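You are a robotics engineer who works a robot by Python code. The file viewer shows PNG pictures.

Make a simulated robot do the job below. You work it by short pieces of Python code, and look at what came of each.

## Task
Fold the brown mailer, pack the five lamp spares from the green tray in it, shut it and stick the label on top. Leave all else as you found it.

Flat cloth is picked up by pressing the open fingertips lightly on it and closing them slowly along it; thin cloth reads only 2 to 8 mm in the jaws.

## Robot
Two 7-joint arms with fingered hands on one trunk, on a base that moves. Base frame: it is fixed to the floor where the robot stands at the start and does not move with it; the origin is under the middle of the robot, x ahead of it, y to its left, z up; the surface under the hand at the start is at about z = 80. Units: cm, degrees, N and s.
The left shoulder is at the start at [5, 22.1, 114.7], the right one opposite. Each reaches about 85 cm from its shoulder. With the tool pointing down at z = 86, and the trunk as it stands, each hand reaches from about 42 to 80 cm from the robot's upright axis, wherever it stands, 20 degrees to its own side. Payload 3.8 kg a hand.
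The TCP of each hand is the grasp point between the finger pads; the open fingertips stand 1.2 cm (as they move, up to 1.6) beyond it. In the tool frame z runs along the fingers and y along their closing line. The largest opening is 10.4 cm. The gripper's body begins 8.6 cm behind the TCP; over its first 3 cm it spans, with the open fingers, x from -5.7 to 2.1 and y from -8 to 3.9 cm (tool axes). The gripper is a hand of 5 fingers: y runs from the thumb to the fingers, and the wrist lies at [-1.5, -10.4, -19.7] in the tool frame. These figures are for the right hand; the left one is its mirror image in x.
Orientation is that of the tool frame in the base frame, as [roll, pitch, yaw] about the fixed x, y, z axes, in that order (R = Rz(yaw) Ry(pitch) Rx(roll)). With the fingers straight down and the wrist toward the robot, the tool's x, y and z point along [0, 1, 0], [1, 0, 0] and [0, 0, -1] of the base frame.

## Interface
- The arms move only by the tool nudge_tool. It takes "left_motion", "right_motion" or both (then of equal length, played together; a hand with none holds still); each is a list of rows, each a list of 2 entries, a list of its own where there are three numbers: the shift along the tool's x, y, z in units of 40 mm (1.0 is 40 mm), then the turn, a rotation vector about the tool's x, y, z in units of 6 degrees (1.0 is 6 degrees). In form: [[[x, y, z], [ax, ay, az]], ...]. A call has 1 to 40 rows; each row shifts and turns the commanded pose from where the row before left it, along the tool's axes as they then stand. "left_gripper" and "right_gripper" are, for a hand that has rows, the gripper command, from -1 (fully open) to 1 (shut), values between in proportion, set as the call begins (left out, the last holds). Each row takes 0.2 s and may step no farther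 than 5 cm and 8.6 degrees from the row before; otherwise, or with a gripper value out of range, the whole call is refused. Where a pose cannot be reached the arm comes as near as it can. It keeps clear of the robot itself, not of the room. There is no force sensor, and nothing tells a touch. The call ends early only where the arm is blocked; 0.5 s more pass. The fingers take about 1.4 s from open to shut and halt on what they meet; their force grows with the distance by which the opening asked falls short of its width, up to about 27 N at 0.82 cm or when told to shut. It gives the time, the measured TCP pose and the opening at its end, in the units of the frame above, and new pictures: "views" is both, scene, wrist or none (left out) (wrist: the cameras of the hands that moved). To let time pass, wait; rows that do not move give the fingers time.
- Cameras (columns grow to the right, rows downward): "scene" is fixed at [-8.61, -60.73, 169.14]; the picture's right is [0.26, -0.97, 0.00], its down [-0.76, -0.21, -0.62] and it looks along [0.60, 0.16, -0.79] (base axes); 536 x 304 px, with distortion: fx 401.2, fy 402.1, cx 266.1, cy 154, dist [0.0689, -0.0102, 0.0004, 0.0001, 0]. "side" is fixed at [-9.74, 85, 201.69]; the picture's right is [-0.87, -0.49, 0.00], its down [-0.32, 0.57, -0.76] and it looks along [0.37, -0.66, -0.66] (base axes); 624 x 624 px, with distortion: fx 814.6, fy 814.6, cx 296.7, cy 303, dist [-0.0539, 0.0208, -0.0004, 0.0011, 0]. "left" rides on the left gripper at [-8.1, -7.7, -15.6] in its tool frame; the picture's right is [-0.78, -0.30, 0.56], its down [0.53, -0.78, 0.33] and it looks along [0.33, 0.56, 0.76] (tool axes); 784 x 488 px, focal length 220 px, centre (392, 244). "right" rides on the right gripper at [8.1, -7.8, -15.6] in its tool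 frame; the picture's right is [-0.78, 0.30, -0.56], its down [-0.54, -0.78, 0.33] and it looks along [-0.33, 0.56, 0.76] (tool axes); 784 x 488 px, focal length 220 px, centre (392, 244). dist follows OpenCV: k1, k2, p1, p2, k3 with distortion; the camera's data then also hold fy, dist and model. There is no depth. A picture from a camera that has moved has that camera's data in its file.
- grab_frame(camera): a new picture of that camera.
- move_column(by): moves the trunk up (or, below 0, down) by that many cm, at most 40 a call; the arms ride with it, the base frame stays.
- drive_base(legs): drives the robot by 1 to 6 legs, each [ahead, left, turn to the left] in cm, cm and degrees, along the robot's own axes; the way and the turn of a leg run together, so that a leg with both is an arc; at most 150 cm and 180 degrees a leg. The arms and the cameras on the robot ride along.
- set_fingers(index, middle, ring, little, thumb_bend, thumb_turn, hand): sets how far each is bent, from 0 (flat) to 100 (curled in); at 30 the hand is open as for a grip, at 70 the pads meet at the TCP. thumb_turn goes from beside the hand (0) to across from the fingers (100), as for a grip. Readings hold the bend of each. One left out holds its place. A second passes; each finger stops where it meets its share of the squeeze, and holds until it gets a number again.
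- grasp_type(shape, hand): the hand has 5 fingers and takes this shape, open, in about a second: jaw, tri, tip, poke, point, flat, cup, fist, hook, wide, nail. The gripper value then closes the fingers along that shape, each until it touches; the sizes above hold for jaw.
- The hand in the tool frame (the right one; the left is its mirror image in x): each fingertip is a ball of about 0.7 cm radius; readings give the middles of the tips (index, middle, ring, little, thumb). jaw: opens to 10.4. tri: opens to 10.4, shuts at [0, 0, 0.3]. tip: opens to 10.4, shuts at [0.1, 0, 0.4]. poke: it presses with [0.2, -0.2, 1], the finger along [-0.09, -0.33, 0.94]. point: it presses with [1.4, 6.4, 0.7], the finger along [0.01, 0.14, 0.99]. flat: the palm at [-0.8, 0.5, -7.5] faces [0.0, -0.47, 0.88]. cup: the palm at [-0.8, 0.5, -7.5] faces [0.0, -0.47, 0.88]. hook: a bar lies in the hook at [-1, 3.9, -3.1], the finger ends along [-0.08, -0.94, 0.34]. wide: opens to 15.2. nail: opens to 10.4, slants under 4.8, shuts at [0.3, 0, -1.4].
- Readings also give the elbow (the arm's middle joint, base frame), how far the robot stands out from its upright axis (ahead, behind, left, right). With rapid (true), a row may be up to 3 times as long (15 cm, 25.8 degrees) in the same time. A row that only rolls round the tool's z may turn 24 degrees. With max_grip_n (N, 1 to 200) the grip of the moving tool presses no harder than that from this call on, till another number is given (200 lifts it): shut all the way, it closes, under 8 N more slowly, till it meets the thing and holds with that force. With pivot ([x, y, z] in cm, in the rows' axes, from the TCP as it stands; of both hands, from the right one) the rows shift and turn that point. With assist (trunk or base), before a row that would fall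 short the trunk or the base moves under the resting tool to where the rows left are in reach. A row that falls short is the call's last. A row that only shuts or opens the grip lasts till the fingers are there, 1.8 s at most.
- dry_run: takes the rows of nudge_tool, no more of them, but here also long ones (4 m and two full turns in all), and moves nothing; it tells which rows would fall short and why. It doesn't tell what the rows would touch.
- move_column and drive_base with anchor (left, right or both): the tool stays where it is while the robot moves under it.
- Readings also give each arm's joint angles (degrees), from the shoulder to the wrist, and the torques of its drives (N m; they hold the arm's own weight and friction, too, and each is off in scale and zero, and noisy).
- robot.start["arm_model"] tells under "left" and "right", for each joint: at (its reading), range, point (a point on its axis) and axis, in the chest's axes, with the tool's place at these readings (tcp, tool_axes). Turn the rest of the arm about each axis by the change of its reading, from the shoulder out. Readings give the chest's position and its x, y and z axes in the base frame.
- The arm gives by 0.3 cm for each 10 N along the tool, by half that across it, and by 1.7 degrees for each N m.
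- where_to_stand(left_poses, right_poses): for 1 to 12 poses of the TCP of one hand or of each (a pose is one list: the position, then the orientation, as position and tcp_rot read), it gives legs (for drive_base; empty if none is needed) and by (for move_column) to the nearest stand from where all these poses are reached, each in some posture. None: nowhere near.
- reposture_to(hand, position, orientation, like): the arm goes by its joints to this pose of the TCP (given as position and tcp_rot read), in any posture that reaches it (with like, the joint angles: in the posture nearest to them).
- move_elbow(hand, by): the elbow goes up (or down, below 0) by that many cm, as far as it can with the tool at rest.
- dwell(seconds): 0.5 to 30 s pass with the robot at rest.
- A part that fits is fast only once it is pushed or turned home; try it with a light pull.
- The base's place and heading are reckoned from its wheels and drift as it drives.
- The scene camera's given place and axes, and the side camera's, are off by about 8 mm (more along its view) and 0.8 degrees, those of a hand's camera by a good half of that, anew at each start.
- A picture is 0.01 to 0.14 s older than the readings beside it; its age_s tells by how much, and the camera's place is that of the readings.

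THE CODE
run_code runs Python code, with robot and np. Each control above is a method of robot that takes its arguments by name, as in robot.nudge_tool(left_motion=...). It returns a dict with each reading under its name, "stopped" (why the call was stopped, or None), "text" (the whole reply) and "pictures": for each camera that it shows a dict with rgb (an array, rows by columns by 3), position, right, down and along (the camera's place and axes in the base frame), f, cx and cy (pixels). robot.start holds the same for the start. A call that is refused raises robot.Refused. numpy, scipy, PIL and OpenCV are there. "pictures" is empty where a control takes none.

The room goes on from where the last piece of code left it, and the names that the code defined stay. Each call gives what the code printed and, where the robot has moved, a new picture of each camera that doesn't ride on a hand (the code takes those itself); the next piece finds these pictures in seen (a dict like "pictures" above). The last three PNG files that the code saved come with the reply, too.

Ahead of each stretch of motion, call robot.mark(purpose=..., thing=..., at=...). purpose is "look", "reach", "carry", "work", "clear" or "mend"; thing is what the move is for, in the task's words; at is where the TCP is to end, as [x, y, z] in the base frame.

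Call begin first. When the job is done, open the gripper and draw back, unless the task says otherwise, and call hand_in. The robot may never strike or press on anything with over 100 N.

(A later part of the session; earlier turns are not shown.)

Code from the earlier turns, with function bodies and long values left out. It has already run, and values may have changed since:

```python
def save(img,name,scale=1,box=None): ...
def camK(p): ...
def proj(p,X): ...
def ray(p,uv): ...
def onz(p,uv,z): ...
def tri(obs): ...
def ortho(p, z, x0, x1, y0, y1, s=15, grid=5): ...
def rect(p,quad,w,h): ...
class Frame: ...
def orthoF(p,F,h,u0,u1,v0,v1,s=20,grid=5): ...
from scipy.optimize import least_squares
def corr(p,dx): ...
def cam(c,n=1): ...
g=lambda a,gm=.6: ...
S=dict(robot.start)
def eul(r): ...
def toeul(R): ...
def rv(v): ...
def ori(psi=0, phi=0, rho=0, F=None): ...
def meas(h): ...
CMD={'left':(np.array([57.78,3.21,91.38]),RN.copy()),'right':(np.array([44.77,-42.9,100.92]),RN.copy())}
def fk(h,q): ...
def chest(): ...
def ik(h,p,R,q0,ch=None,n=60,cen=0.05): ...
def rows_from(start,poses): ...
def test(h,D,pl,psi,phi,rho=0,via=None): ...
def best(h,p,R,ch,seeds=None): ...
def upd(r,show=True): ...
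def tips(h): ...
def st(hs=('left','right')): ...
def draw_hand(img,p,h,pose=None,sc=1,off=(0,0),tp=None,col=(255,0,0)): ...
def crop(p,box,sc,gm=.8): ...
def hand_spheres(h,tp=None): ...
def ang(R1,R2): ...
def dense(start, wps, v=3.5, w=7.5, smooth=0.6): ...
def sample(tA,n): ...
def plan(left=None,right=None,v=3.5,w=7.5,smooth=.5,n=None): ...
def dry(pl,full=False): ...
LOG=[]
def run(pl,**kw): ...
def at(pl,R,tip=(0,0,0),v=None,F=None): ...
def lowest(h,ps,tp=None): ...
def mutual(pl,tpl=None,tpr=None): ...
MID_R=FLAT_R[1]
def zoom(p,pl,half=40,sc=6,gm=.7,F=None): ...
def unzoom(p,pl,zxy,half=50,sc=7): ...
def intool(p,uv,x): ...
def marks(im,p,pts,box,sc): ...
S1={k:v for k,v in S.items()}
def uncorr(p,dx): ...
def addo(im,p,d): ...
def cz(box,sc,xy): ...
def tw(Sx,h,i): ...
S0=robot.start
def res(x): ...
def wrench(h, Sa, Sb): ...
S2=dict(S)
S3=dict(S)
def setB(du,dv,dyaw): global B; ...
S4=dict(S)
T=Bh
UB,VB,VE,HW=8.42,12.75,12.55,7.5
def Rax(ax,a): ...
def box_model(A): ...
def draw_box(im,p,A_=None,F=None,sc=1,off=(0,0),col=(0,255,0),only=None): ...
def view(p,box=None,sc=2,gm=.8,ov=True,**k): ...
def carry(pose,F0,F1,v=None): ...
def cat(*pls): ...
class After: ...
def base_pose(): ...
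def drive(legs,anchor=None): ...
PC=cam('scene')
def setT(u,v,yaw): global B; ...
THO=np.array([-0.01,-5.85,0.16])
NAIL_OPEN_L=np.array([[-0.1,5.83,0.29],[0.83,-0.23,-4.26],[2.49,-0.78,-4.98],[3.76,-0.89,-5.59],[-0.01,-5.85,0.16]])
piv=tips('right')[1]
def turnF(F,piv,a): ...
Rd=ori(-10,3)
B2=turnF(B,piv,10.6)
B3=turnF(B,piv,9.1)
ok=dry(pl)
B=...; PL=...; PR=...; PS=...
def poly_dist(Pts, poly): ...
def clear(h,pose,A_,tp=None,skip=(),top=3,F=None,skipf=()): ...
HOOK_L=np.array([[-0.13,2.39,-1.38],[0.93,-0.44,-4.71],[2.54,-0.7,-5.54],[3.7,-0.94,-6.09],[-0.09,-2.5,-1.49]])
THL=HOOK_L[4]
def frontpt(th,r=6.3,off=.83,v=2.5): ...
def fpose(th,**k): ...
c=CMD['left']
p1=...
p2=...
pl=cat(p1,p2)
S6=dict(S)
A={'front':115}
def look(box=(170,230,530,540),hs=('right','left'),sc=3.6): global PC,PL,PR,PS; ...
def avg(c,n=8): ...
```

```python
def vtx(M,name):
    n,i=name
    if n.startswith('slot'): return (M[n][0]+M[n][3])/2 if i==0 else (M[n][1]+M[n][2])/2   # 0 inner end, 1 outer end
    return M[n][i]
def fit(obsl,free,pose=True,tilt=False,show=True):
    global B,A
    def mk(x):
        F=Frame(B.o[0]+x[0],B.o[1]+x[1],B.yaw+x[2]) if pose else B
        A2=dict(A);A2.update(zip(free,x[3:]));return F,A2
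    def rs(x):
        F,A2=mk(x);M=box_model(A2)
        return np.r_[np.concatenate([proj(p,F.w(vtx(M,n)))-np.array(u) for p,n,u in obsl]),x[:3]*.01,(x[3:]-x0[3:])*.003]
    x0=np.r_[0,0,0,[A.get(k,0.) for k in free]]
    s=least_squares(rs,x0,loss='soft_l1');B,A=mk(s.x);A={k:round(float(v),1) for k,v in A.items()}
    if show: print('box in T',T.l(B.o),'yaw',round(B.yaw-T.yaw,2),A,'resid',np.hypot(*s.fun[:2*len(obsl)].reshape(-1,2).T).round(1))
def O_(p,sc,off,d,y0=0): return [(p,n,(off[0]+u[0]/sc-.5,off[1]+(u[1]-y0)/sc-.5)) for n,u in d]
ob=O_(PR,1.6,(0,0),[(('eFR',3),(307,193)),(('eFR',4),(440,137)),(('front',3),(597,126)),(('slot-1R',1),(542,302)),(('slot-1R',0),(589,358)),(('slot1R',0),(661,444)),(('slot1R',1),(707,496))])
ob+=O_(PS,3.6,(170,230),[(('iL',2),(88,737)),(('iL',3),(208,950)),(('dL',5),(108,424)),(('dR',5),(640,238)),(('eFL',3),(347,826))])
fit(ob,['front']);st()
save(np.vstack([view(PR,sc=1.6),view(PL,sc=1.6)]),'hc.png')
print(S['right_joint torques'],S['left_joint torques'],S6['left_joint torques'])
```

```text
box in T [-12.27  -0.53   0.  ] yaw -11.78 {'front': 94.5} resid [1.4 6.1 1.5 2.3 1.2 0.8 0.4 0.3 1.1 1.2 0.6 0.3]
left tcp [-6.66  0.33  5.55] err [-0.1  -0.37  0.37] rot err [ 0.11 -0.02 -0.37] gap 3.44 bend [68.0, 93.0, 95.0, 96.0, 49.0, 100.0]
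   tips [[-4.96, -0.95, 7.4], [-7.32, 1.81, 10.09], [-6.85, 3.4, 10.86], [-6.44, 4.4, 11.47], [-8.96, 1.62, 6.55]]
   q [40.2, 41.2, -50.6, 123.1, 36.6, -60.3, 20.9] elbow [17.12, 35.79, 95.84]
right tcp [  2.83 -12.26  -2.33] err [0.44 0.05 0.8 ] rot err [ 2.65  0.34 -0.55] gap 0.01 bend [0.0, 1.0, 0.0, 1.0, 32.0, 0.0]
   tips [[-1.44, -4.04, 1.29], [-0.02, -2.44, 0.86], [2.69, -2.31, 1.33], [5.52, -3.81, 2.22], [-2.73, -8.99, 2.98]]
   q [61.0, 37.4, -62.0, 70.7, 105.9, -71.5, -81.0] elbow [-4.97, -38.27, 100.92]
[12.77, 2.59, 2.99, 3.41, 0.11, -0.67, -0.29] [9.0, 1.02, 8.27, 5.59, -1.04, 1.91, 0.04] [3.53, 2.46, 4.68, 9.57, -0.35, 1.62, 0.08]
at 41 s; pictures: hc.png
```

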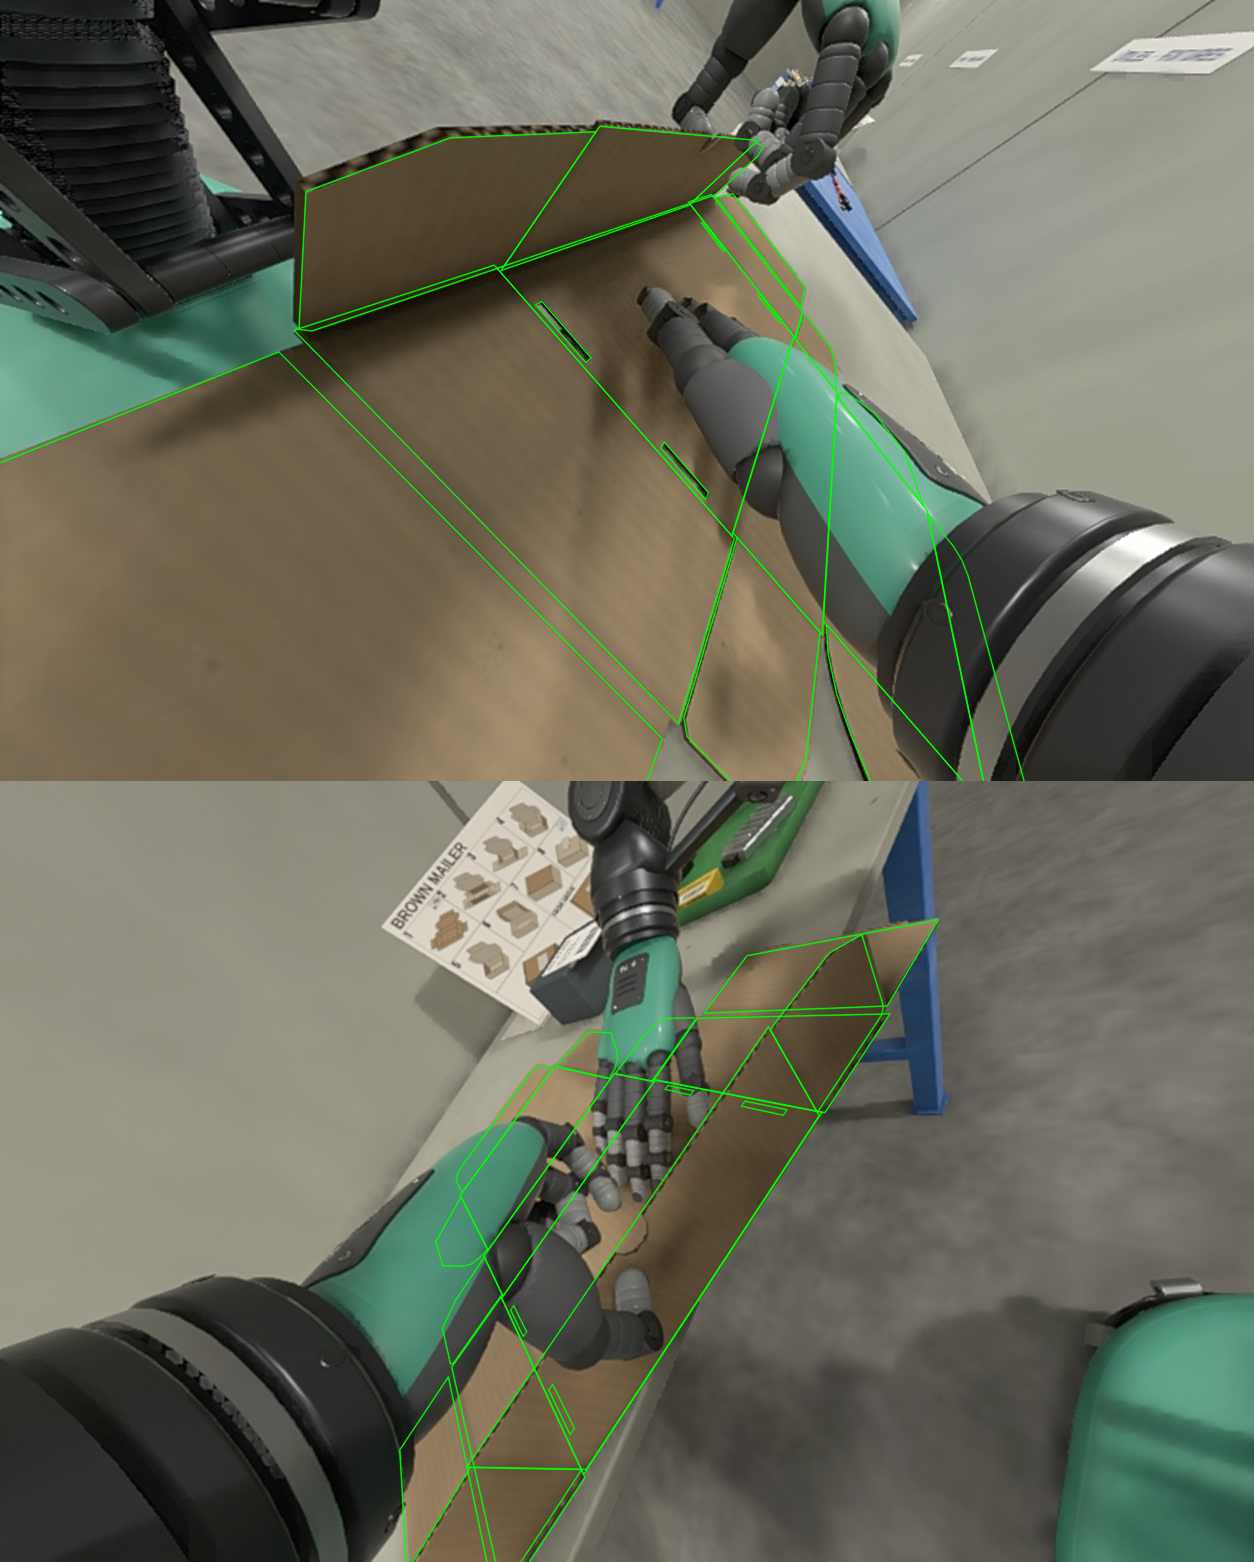

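```python
import re,ast
def cmd_tips(h,rows=None):
    r=robot.dry_run(**{h+'_motion':rows or [[[0,0,0],[0,0,0]]]})
    l=[x for x in r['text'].split('\n') if 'fingertips' in x][0]
    return np.array(ast.literal_eval(l[l.index('[['):]))
for h in('left','right'):
    a=cmd_tips(h);p,R=CMD[h];mine=np.array(S[h+'_fingertips'])@R.T+p
    print(h,'dry-mine',((a-mine)@B.R).round(2).tolist(),'\n   dry-meas',((a-tips(h))@B.R).round(2).tolist())
def wrist_terms(h,Sx):
    c,Rc=np.array(Sx['chest position']),np.array(Sx['chest axes']).T
    pp,RR,pts,axs=fk(h,Sx[h+'_joint angles']);return Rc@pp+c,Rc@RR,pts@Rc.T+c,axs@Rc.T
def grav(h,Sx,m=1.0,com=None):
    p,R,pts,axs=wrist_terms(h,Sx);com=p+R@np.array([1.2 if h=='left' else -1.2,-4.5,-11.5])
    return np.cross(com-pts,[0,0,9.81*m]).__mul__(axs).sum(1)/100
for h,sx in(('right',[S0,S1,S2,S3,S4,S6,S]),('left',[S0,S1,S2,S4,S6,S])):
    for Sx in sx:
        p,R,pts,axs=wrist_terms(h,Sx);tp=p+R@np.array(Sx[h+'_fingertips'][1 if h=='right' else 4])
        print(h,Sx['time_s'],'tau',np.array(Sx[h+'_joint torques'])[4:],'g/kg',grav(h,Sx)[4:],'per N down',(np.cross(tp-pts,[0,0,-1])*axs).sum(1)[4:]/100,'per N +u',(np.cross(tp-pts,B.R[:,0])*axs).sum(1)[4:]/100)
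```

```text
left dry-mine [[-0.03, -0.25, 0.27], [0.11, -0.28, 0.28], [0.05, -0.3, 0.32], [0.03, -0.22, 0.31], [0.04, -0.22, 0.33]] 
   dry-meas [[0.08, 0.13, -0.1], [0.2, 0.1, -0.09], [0.13, 0.08, -0.06], [0.1, 0.16, -0.07], [0.14, 0.14, -0.05]]
right dry-mine [[0.21, -0.19, 0.82], [0.24, -0.13, 0.81], [0.17, -0.16, 0.94], [0.19, -0.2, 0.86], [0.2, -0.17, 0.71]] 
   dry-meas [[-0.32, -0.12, -0.39], [-0.31, -0.07, -0.46], [-0.39, -0.05, -0.33], [-0.35, -0.03, -0.32], [-0.3, -0.04, -0.28]]
right 0.0 tau [-0.11  0.5   0.02] g/kg [-0.1   0.56  0.02] per N down [ 0.03 -0.16 -0.  ] per N +u [-0.12  0.11  0.01]
right 5.2 tau [0.86 0.24 0.03] g/kg [0.46 0.2  0.02] per N down [-0.16 -0.07 -0.  ] per N +u [-0.04  0.24  0.06]
right 7.1 tau [0.66 0.09 0.08] g/kg [0.46 0.18 0.02] per N down [-0.16 -0.07 -0.  ] per N +u [-0.04  0.24  0.06]
right 8.8 tau [ 0.48 -0.18 -0.16] g/kg [0.46 0.18 0.02] per N down [-0.16 -0.07 -0.  ] per N +u [-0.03  0.24  0.06]
right 12.1 tau [-1.23 -0.48 -0.13] g/kg [0.47 0.15 0.02] per N down [-0.16 -0.06 -0.  ] per N +u [-0.02  0.25  0.06]
right 38.2 tau [ 0.28 -0.05 -0.04] g/kg [0.64 0.09 0.02] per N down [-0.22 -0.04 -0.  ] per N +u [-0.07  0.24  0.06]
right 41.2 tau [ 0.11 -0.67 -0.29] g/kg [0.65 0.1  0.02] per N down [-0.22 -0.03 -0.01] per N +u [-0.07  0.24  0.05]
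left 0.0 tau [-0.59  0.96  0.13] g/kg [-0.33  0.48  0.02] per N down [ 0.02 -0.04 -0.01] per N +u [-0.03  0.19  0.06]
left 5.2 tau [-0.84  0.8   0.06] g/kg [-0.6   0.48  0.02] per N down [ 0.09 -0.08 -0.01] per N +u [-0.1   0.11  0.02]
left 7.1 tau [-0.86  0.75  0.12] g/kg [-0.49  0.44  0.02] per N down [ 0.07 -0.07 -0.01] per N +u [-0.11  0.13  0.02]
left 12.1 tau [-0.74  0.82  0.16] g/kg [-0.47  0.45  0.02] per N down [ 0.06 -0.07 -0.01] per N +u [-0.11  0.14  0.02]
left 38.2 tau [-0.35  1.62  0.08] g/kg [-0.13  0.79  0.03] per N down [ 0.01 -0.14 -0.02] per N +u [-0.06  0.01 -0.02]
left 41.2 tau [-1.04  1.91  0.04] g/kg [-0.2   0.68  0.02] per N down [ 0.02 -0.11 -0.01] per N +u [-0.14  0.09 -0.01]
at 41 s; pictures: scene, side
```

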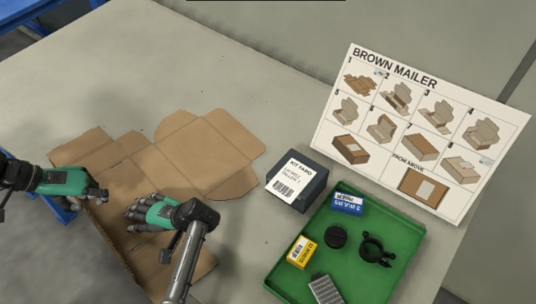

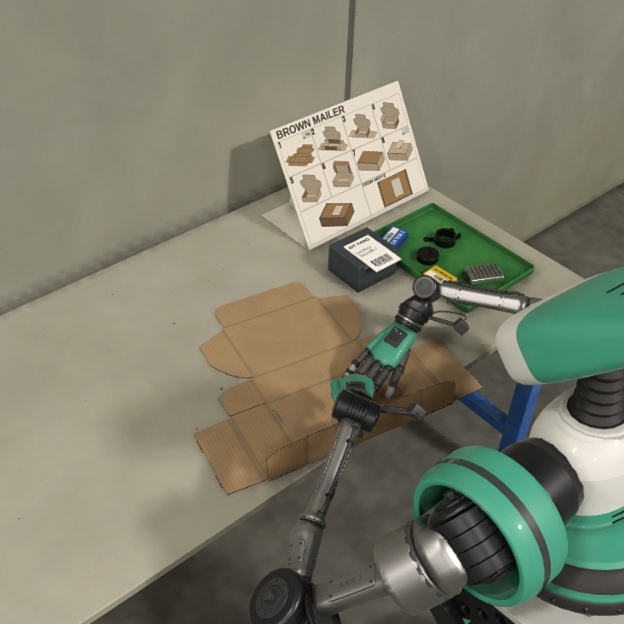

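```python
def sync(h):
    t0=cmd_tips(h).mean(0);tx=cmd_tips(h,[[[25,0,0],[0,0,0]]]).mean(0);tz=cmd_tips(h,[[[0,0,-25],[0,0,0]]]).mean(0)
    x=(tx-t0)/100;z=-(tz-t0)/100;M=np.array([x,np.cross(z,x),z]).T;U,_,Vt=np.linalg.svd(M);R=U@Vt
    p=t0-R@np.array(S[h+'_fingertips']).mean(0)
    print('sync',h,'dp',(p-CMD[h][0])@B.R,'dang',round(ang(R,CMD[h][1]),2),'norms',round(np.linalg.norm(x),3),round(np.linalg.norm(z),3))
    if abs(np.linalg.norm(x)-1)<.01 and abs(np.linalg.norm(z)-1)<.01: CMD[h]=(p,R)
sync('left');sync('right')
cm=B.l(CMD['right'][1]@MID_R+CMD['right'][0]);print('cmd middle tip',cm)
p0=plan(right=[(CMD['right'][0]+[0,0,-0.7-cm[2]],CMD['right'][1])],v=.5,smooth=.3)
p1=plan(left=[fpose(t,v=2.0) for t in(98,105,112,118,124)],v=.8,smooth=.4)
pl=cat(p0,p1)
for th in(110,124,135): print(th,clear('right',meas('right'),{'front':th},skip=('base','sR','back','iR','eBR','lid','dR'),top=2))
print(mutual(pl))
if dry(pl):
    robot.mark(purpose='work',thing='brown mailer, front wall',at=list(map(float,pl['left'][-1][0])))
    run(pl);st();print(S['right_joint torques'],S['left_joint torques']);A['front']=122;look()
```

```text
sync left dp [ 0.01 -0.25  0.3 ] dang 0.5 norms 1.0 1.0
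sync right dp [ 0.22 -0.05  0.58] dang 1.74 norms 1.0 1.0
cmd middle tip [-0.14 -2.32  0.59]
110 [(3.5, 'front', 'thumb'), (4.7, 'eFR', 'thumb')]
124 [(2.3, 'front', 'thumb'), (3.3, 'eFR', 'thumb')]
135 [(1.1, 'front', 'thumb'), (2.1, 'eFR', 'thumb')]
(6.1, 9, 'index', 'middle')
10 rows: every row is in reach
TEXT: left joints allow a turn about the tool's z of: [190.0, -100.0] | right joints allow a turn about the tool's z of: [230.0, -100.0]
left tcp [-3.61  0.53  4.92] err [-0.31  0.02  0.17] rot err [-0.08  0.06  0.41] gap 3.39 bend [68.0, 93.0, 95.0, 96.0, 50.0, 100.0]
   tips [[-1.96, -0.86, 6.73], [-4.11, 2.02, 9.48], [-3.53, 3.57, 10.25], [-3.05, 4.53, 10.86], [-6.01, 1.89, 5.96]]
   q [44.8, 38.0, -51.8, 114.1, 43.8, -57.9, 12.6] elbow [18.59, 33.98, 96.33]
right tcp [  2.74 -12.23  -3.15] err [0.13 0.12 0.69] rot err [ 2.55  0.45 -0.27] gap 0.01 bend [0.0, 0.0, 0.0, 1.0, 32.0, 0.0]
   tips [[-1.62, -4.03, 0.85], [0.15, -2.25, 0.64], [2.56, -2.48, 0.87], [5.39, -3.9, 1.64], [-2.82, -9.15, 2.27]]
   q [59.8, 36.6, -61.3, 68.7, 107.0, -71.6, -83.9] elbow [-4.73, -38.16, 100.69]
[9.88, 2.63, 0.34, 1.01, -1.99, -0.34, -0.09] [9.87, 1.07, 8.01, 4.63, -1.08, 1.52, 0.0]
at 44 s; pictures: scene, side, hc.png, side.png
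```

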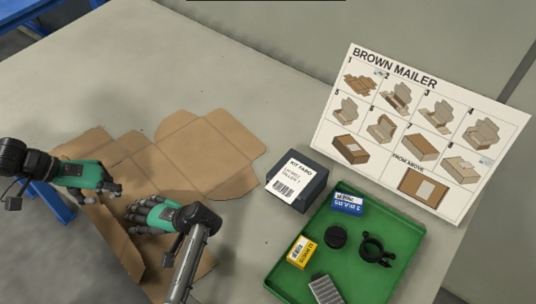

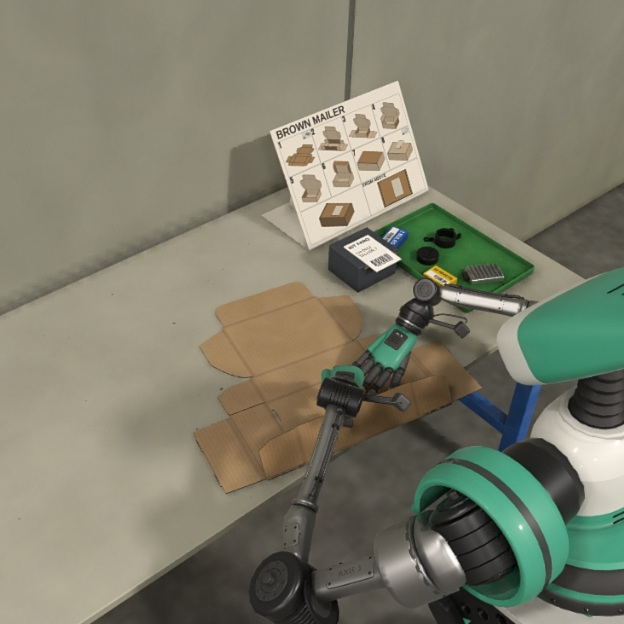

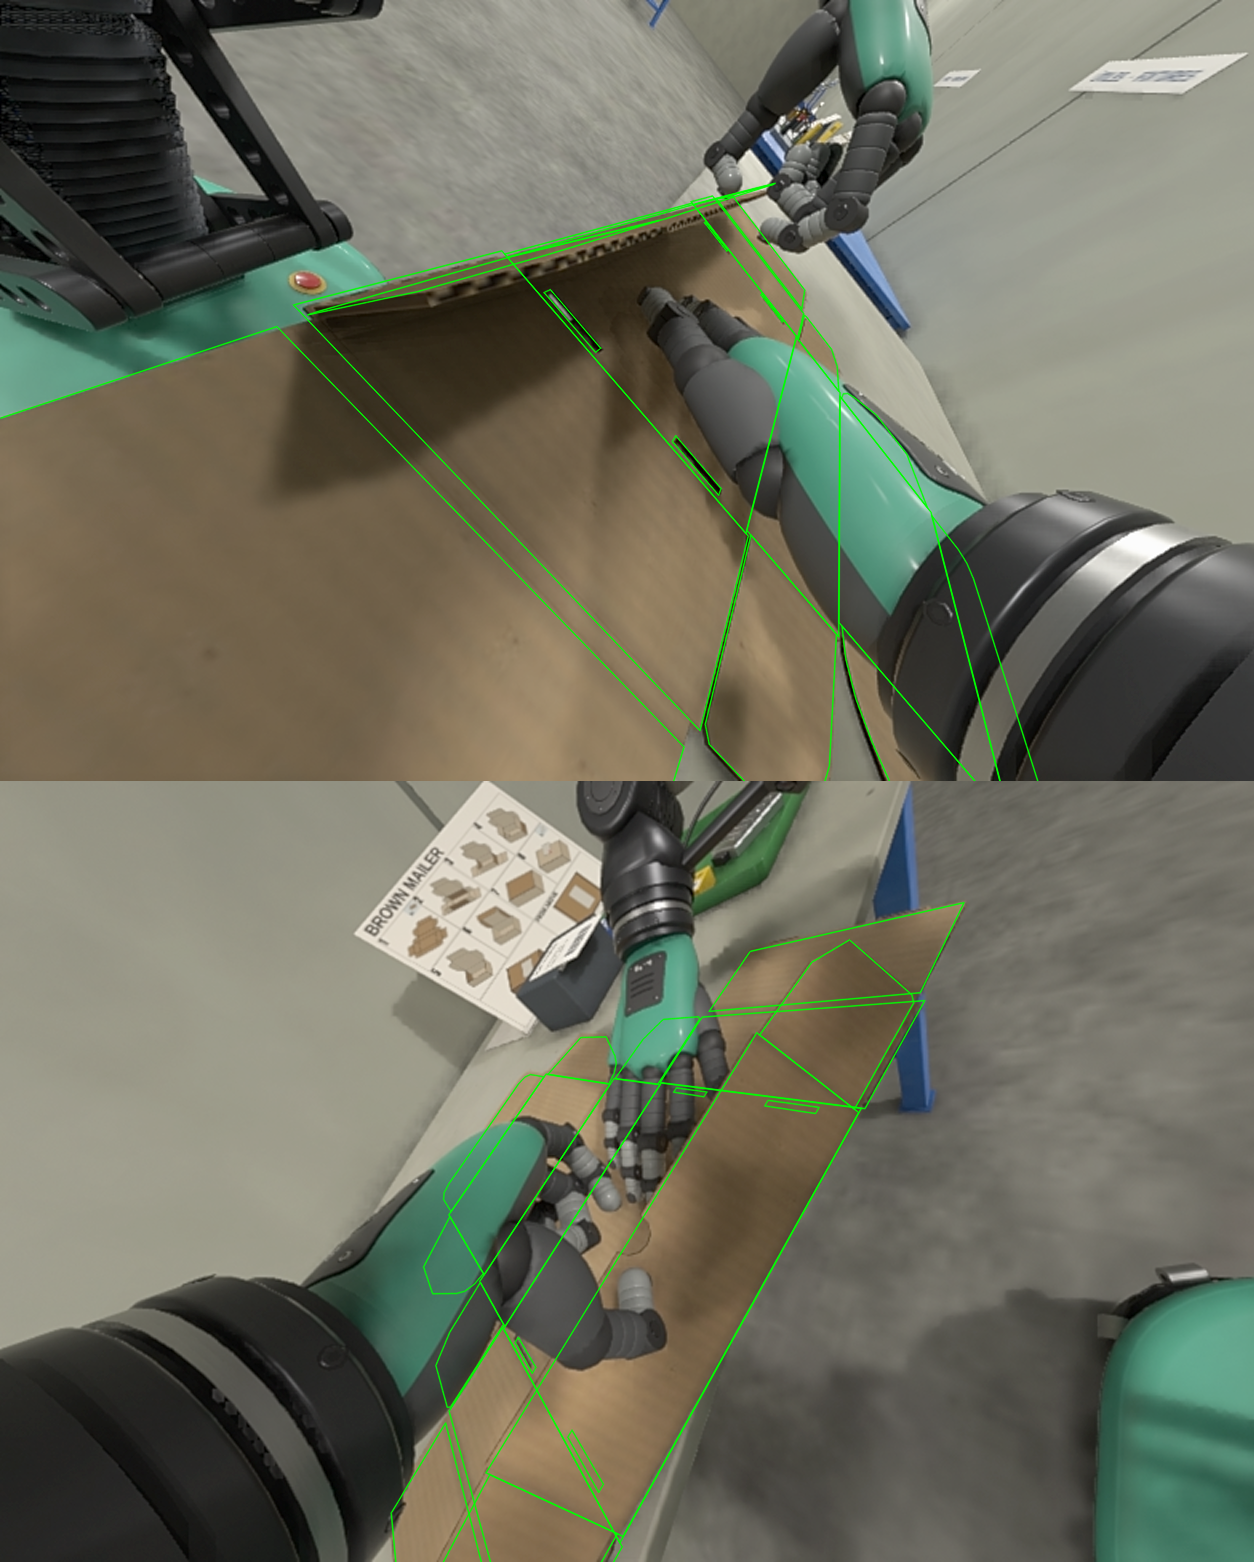

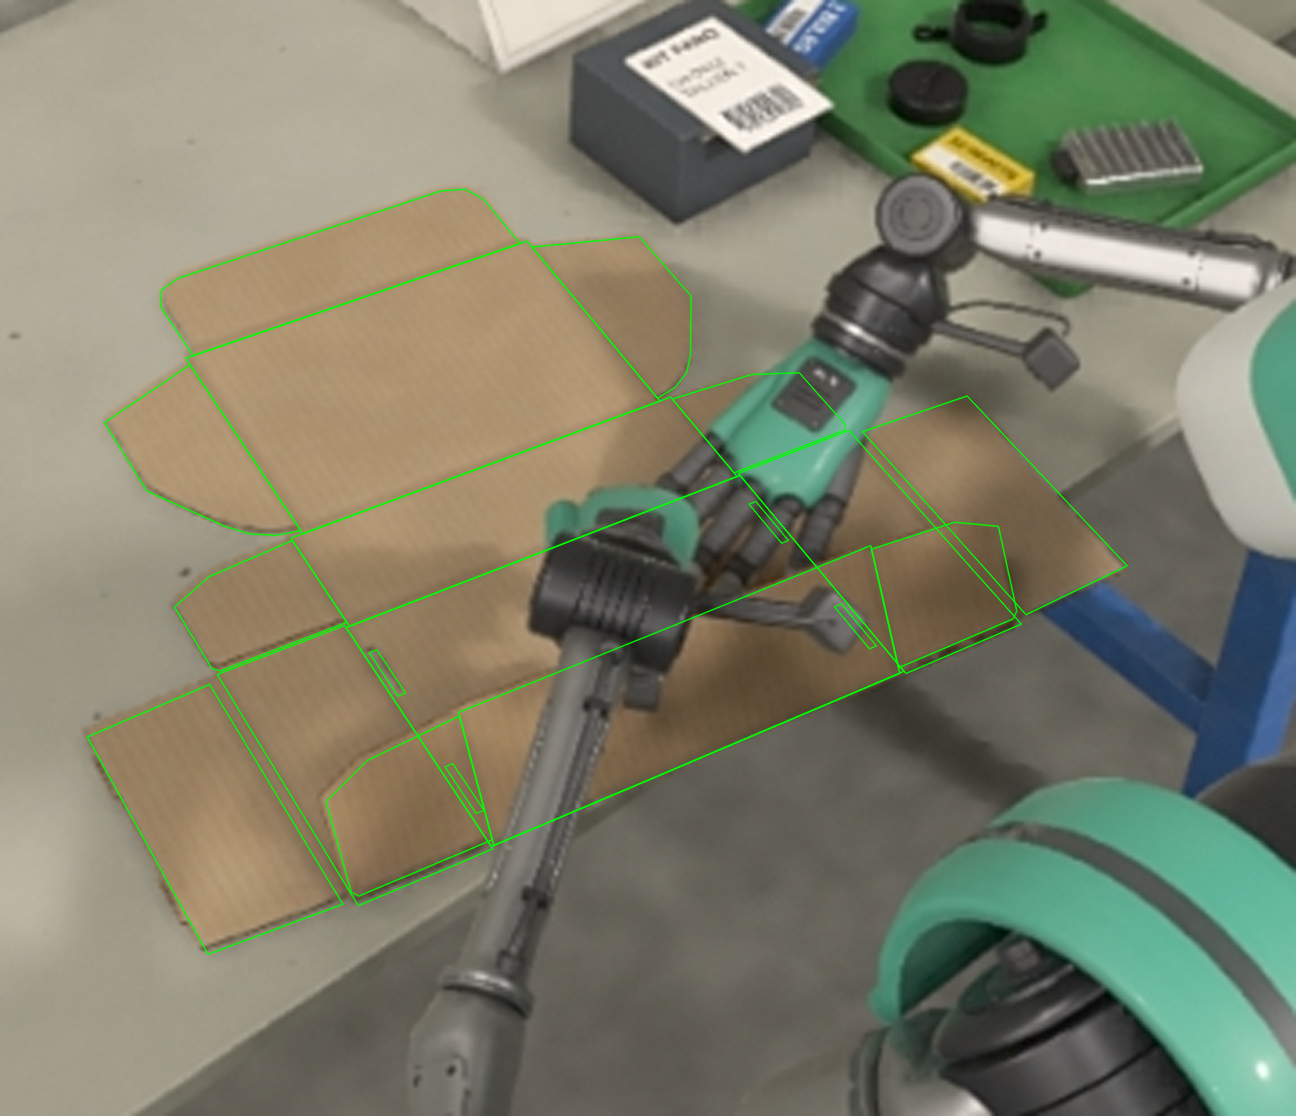

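```python
pl=plan(left=[fpose(t,v=2.0,r=6.1) for t in(115,105,95,82)],v=1.5,smooth=.4)
robot.mark(purpose='clear',thing='brown mailer, front wall',at=list(map(float,pl['left'][-1][0])))
run(pl);st(['left']);print(S['right_joint torques'],S['left_joint torques']);A['front']=90;look()
```

```text
TEXT: left joints allow a turn about the tool's z of: [210.0, -110.0]
left tcp [-7.73  0.34  5.48] err [-0.01 -0.11  0.1 ] rot err [0.07 0.1  0.31] gap 3.43 bend [68.0, 93.0, 95.0, 96.0, 49.0, 100.0]
   tips [[-6.3, -0.91, 7.57], [-8.73, 2.16, 9.83], [-8.22, 3.77, 10.54], [-7.82, 4.78, 11.13], [-10.21, 1.77, 6.14]]
   q [35.5, 46.7, -49.8, 125.9, 36.5, -48.4, 18.4] elbow [15.57, 39.22, 96.51]
[9.33, 3.64, 0.04, 0.5, -2.44, -0.27, -0.06] [8.4, 1.07, 7.12, 6.47, -0.43, 1.62, 0.12]
at 46 s; pictures: scene, side, hc.png, side.png
```

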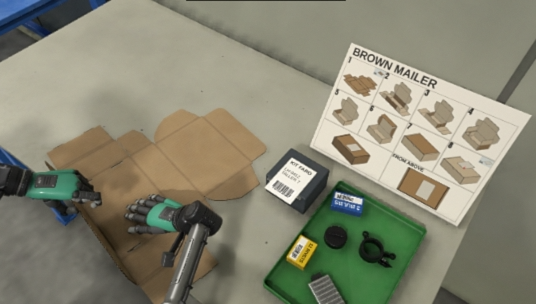

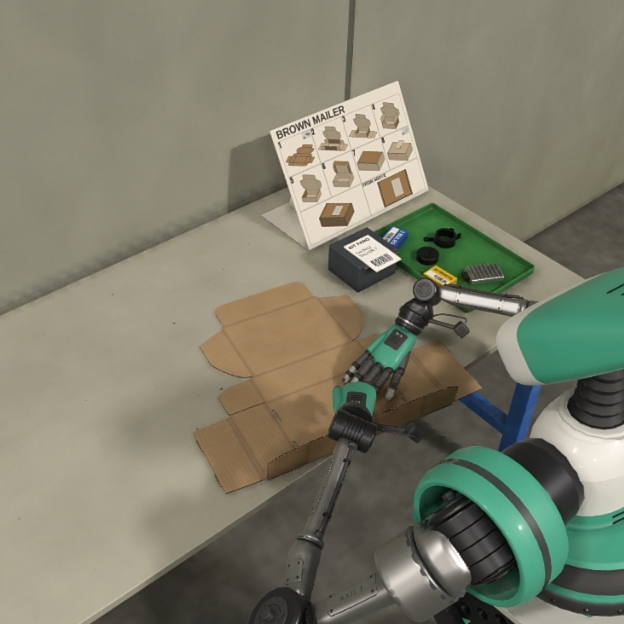

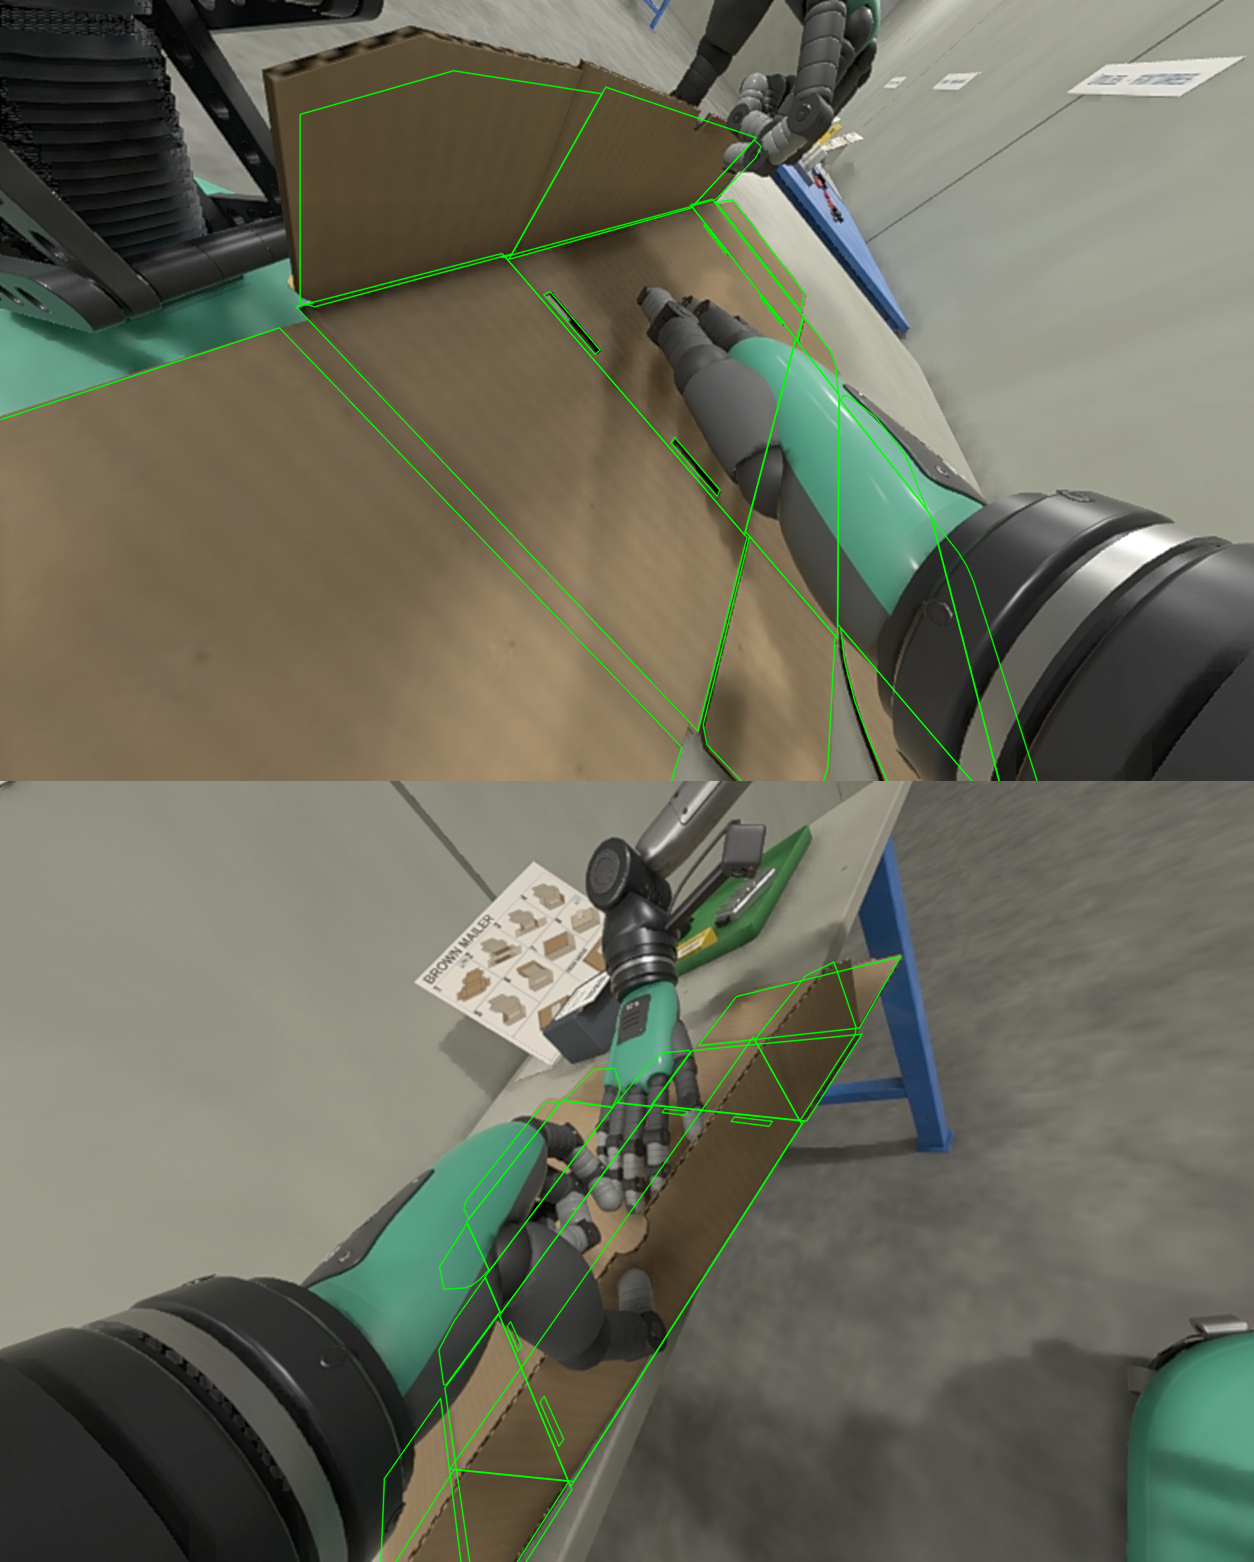

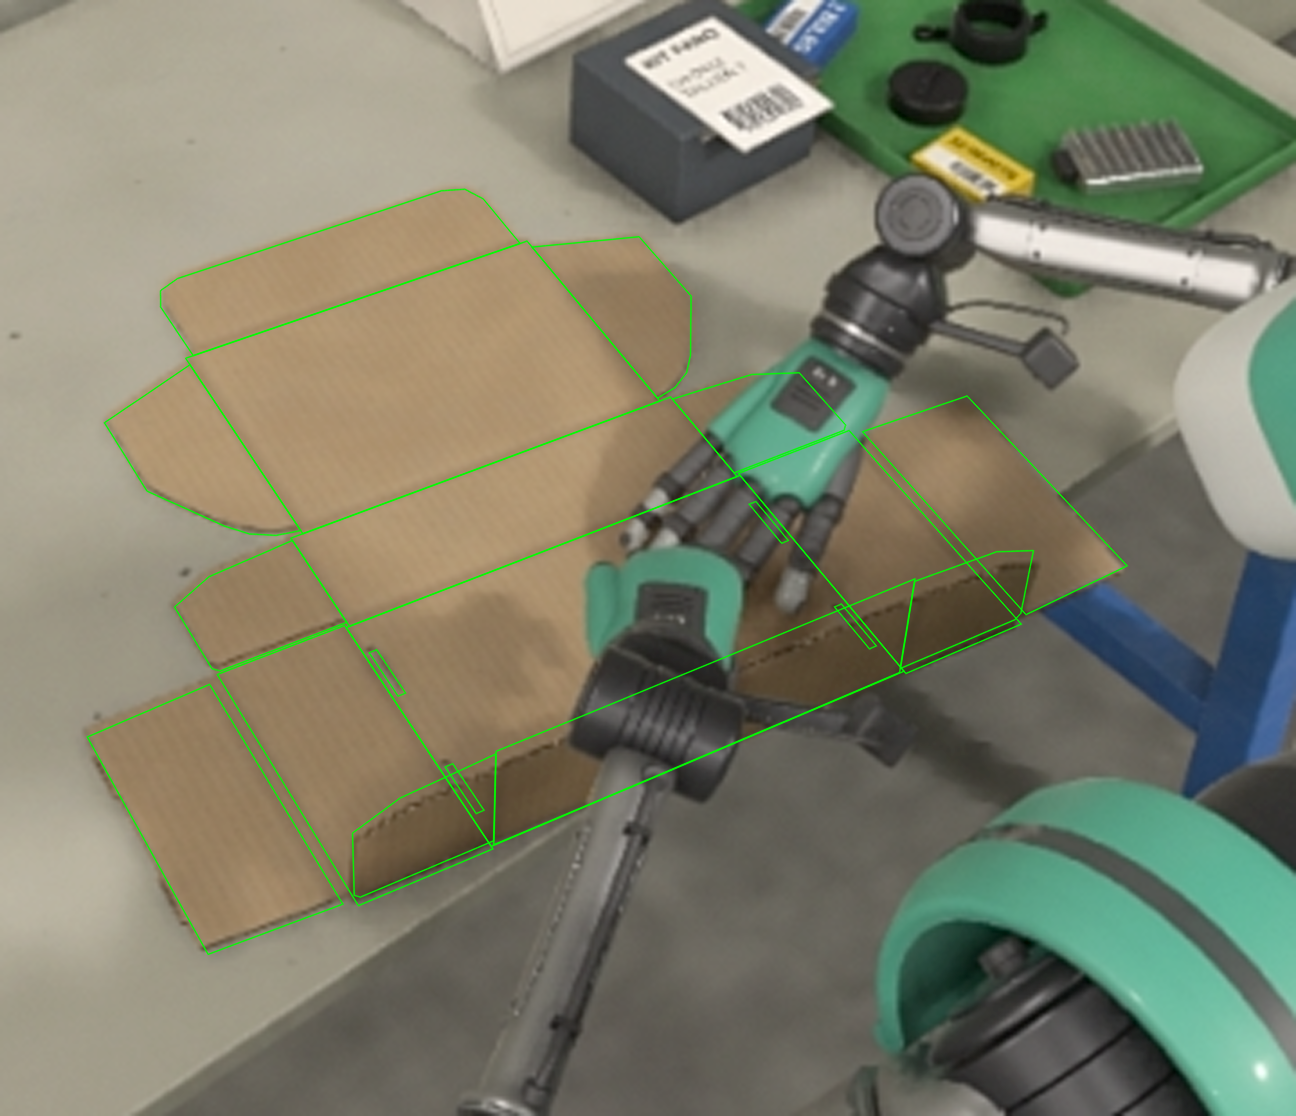

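```python
ob=O_(PR,1.6,(0,0),[(('eFR',3),(275,82)),(('front',3),(585,64)),(('slot-1R',1),(547,294)),(('slot-1R',0),(598,351)),(('slot1R',0),(674,440)),(('slot1R',1),(718,494))])
ob+=O_(PS,3.6,(170,230),[(('iL',2),(88,735)),(('iL',3),(207,948)),(('dL',5),(108,422)),(('dR',5),(640,238)),(('eFL',3),(355,838))])
fit(ob,['front'])
for Sx in [l for l in LOG if l['time_s']>36]:
    h='left';p,R,pts,axs=wrist_terms(h,Sx);tp=p+R@np.array(Sx[h+'_fingertips'][4])
    print(Sx['time_s'],'tau',np.array(Sx[h+'_joint torques'])[4:],'free',grav(h,Sx)[4:]*[1.6,1.85,1]+[0,0,.1],'per N down',(np.cross(tp-pts,[0,0,-1])*axs).sum(1)[4:]/100,'per N +u',(np.cross(tp-pts,B.R[:,0])*axs).sum(1)[4:]/100)
print(B.l(tips('left')[4]))
```

```text
box in T [-12.17  -0.51   0.  ] yaw -12.01 {'front': 83.1} resid [0.7 1.3 0.8 0.6 0.5 0.6 0.8 1.1 1.2 0.6 0.8]
38.2 tau [-0.35  1.62  0.08] free [-0.21  1.46  0.13] per N down [ 0.01 -0.14 -0.02] per N +u [-0.06  0.01 -0.02]
41.2 tau [-1.04  1.91  0.04] free [-0.32  1.27  0.12] per N down [ 0.02 -0.11 -0.01] per N +u [-0.14  0.09 -0.01]
43.6 tau [-1.08  1.52  0.  ] free [-0.16  1.3   0.12] per N down [ 0.   -0.11 -0.01] per N +u [-0.13  0.11 -0.02]
45.8 tau [-0.43  1.62  0.12] free [-0.26  1.42  0.12] per N down [ 0.01 -0.13 -0.01] per N +u [-0.13  0.08 -0.02]
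[-10.31   1.69   6.14]
at 46 s; pictures: none, as the robot has not moved
```

```python
c=CMD['left']
pl=plan(left=[(c[0]+B.R@np.array([-1.5,0,-0.3]),c[1])],v=1.0,smooth=.3)
robot.mark(purpose='clear',thing='brown mailer, front wall',at=list(map(float,pl['left'][-1][0])))
run(pl);st(['left']);print(S['left_joint torques']);A['front']=78;look()
```

```text
TEXT: left joints allow a turn about the tool's z of: [210.0, -110.0]
left tcp [-9.18  0.33  5.23] err [ 0.13 -0.06  0.15] rot err [0.15 0.04 0.31] gap 3.42 bend [68.0, 93.0, 95.0, 96.0, 50.0, 100.0]
   tips [[-7.75, -0.91, 7.31], [-10.19, 2.14, 9.58], [-9.69, 3.75, 10.3], [-9.29, 4.76, 10.88], [-11.6, 1.67, 5.92]]
   q [33.0, 48.7, -49.4, 128.6, 34.6, -47.9, 19.8] elbow [14.97, 39.76, 96.49]
[7.34, 1.8, 6.57, 6.16, -0.31, 1.31, 0.05]
at 47 s; pictures: scene, side, hc.png, side.png
```

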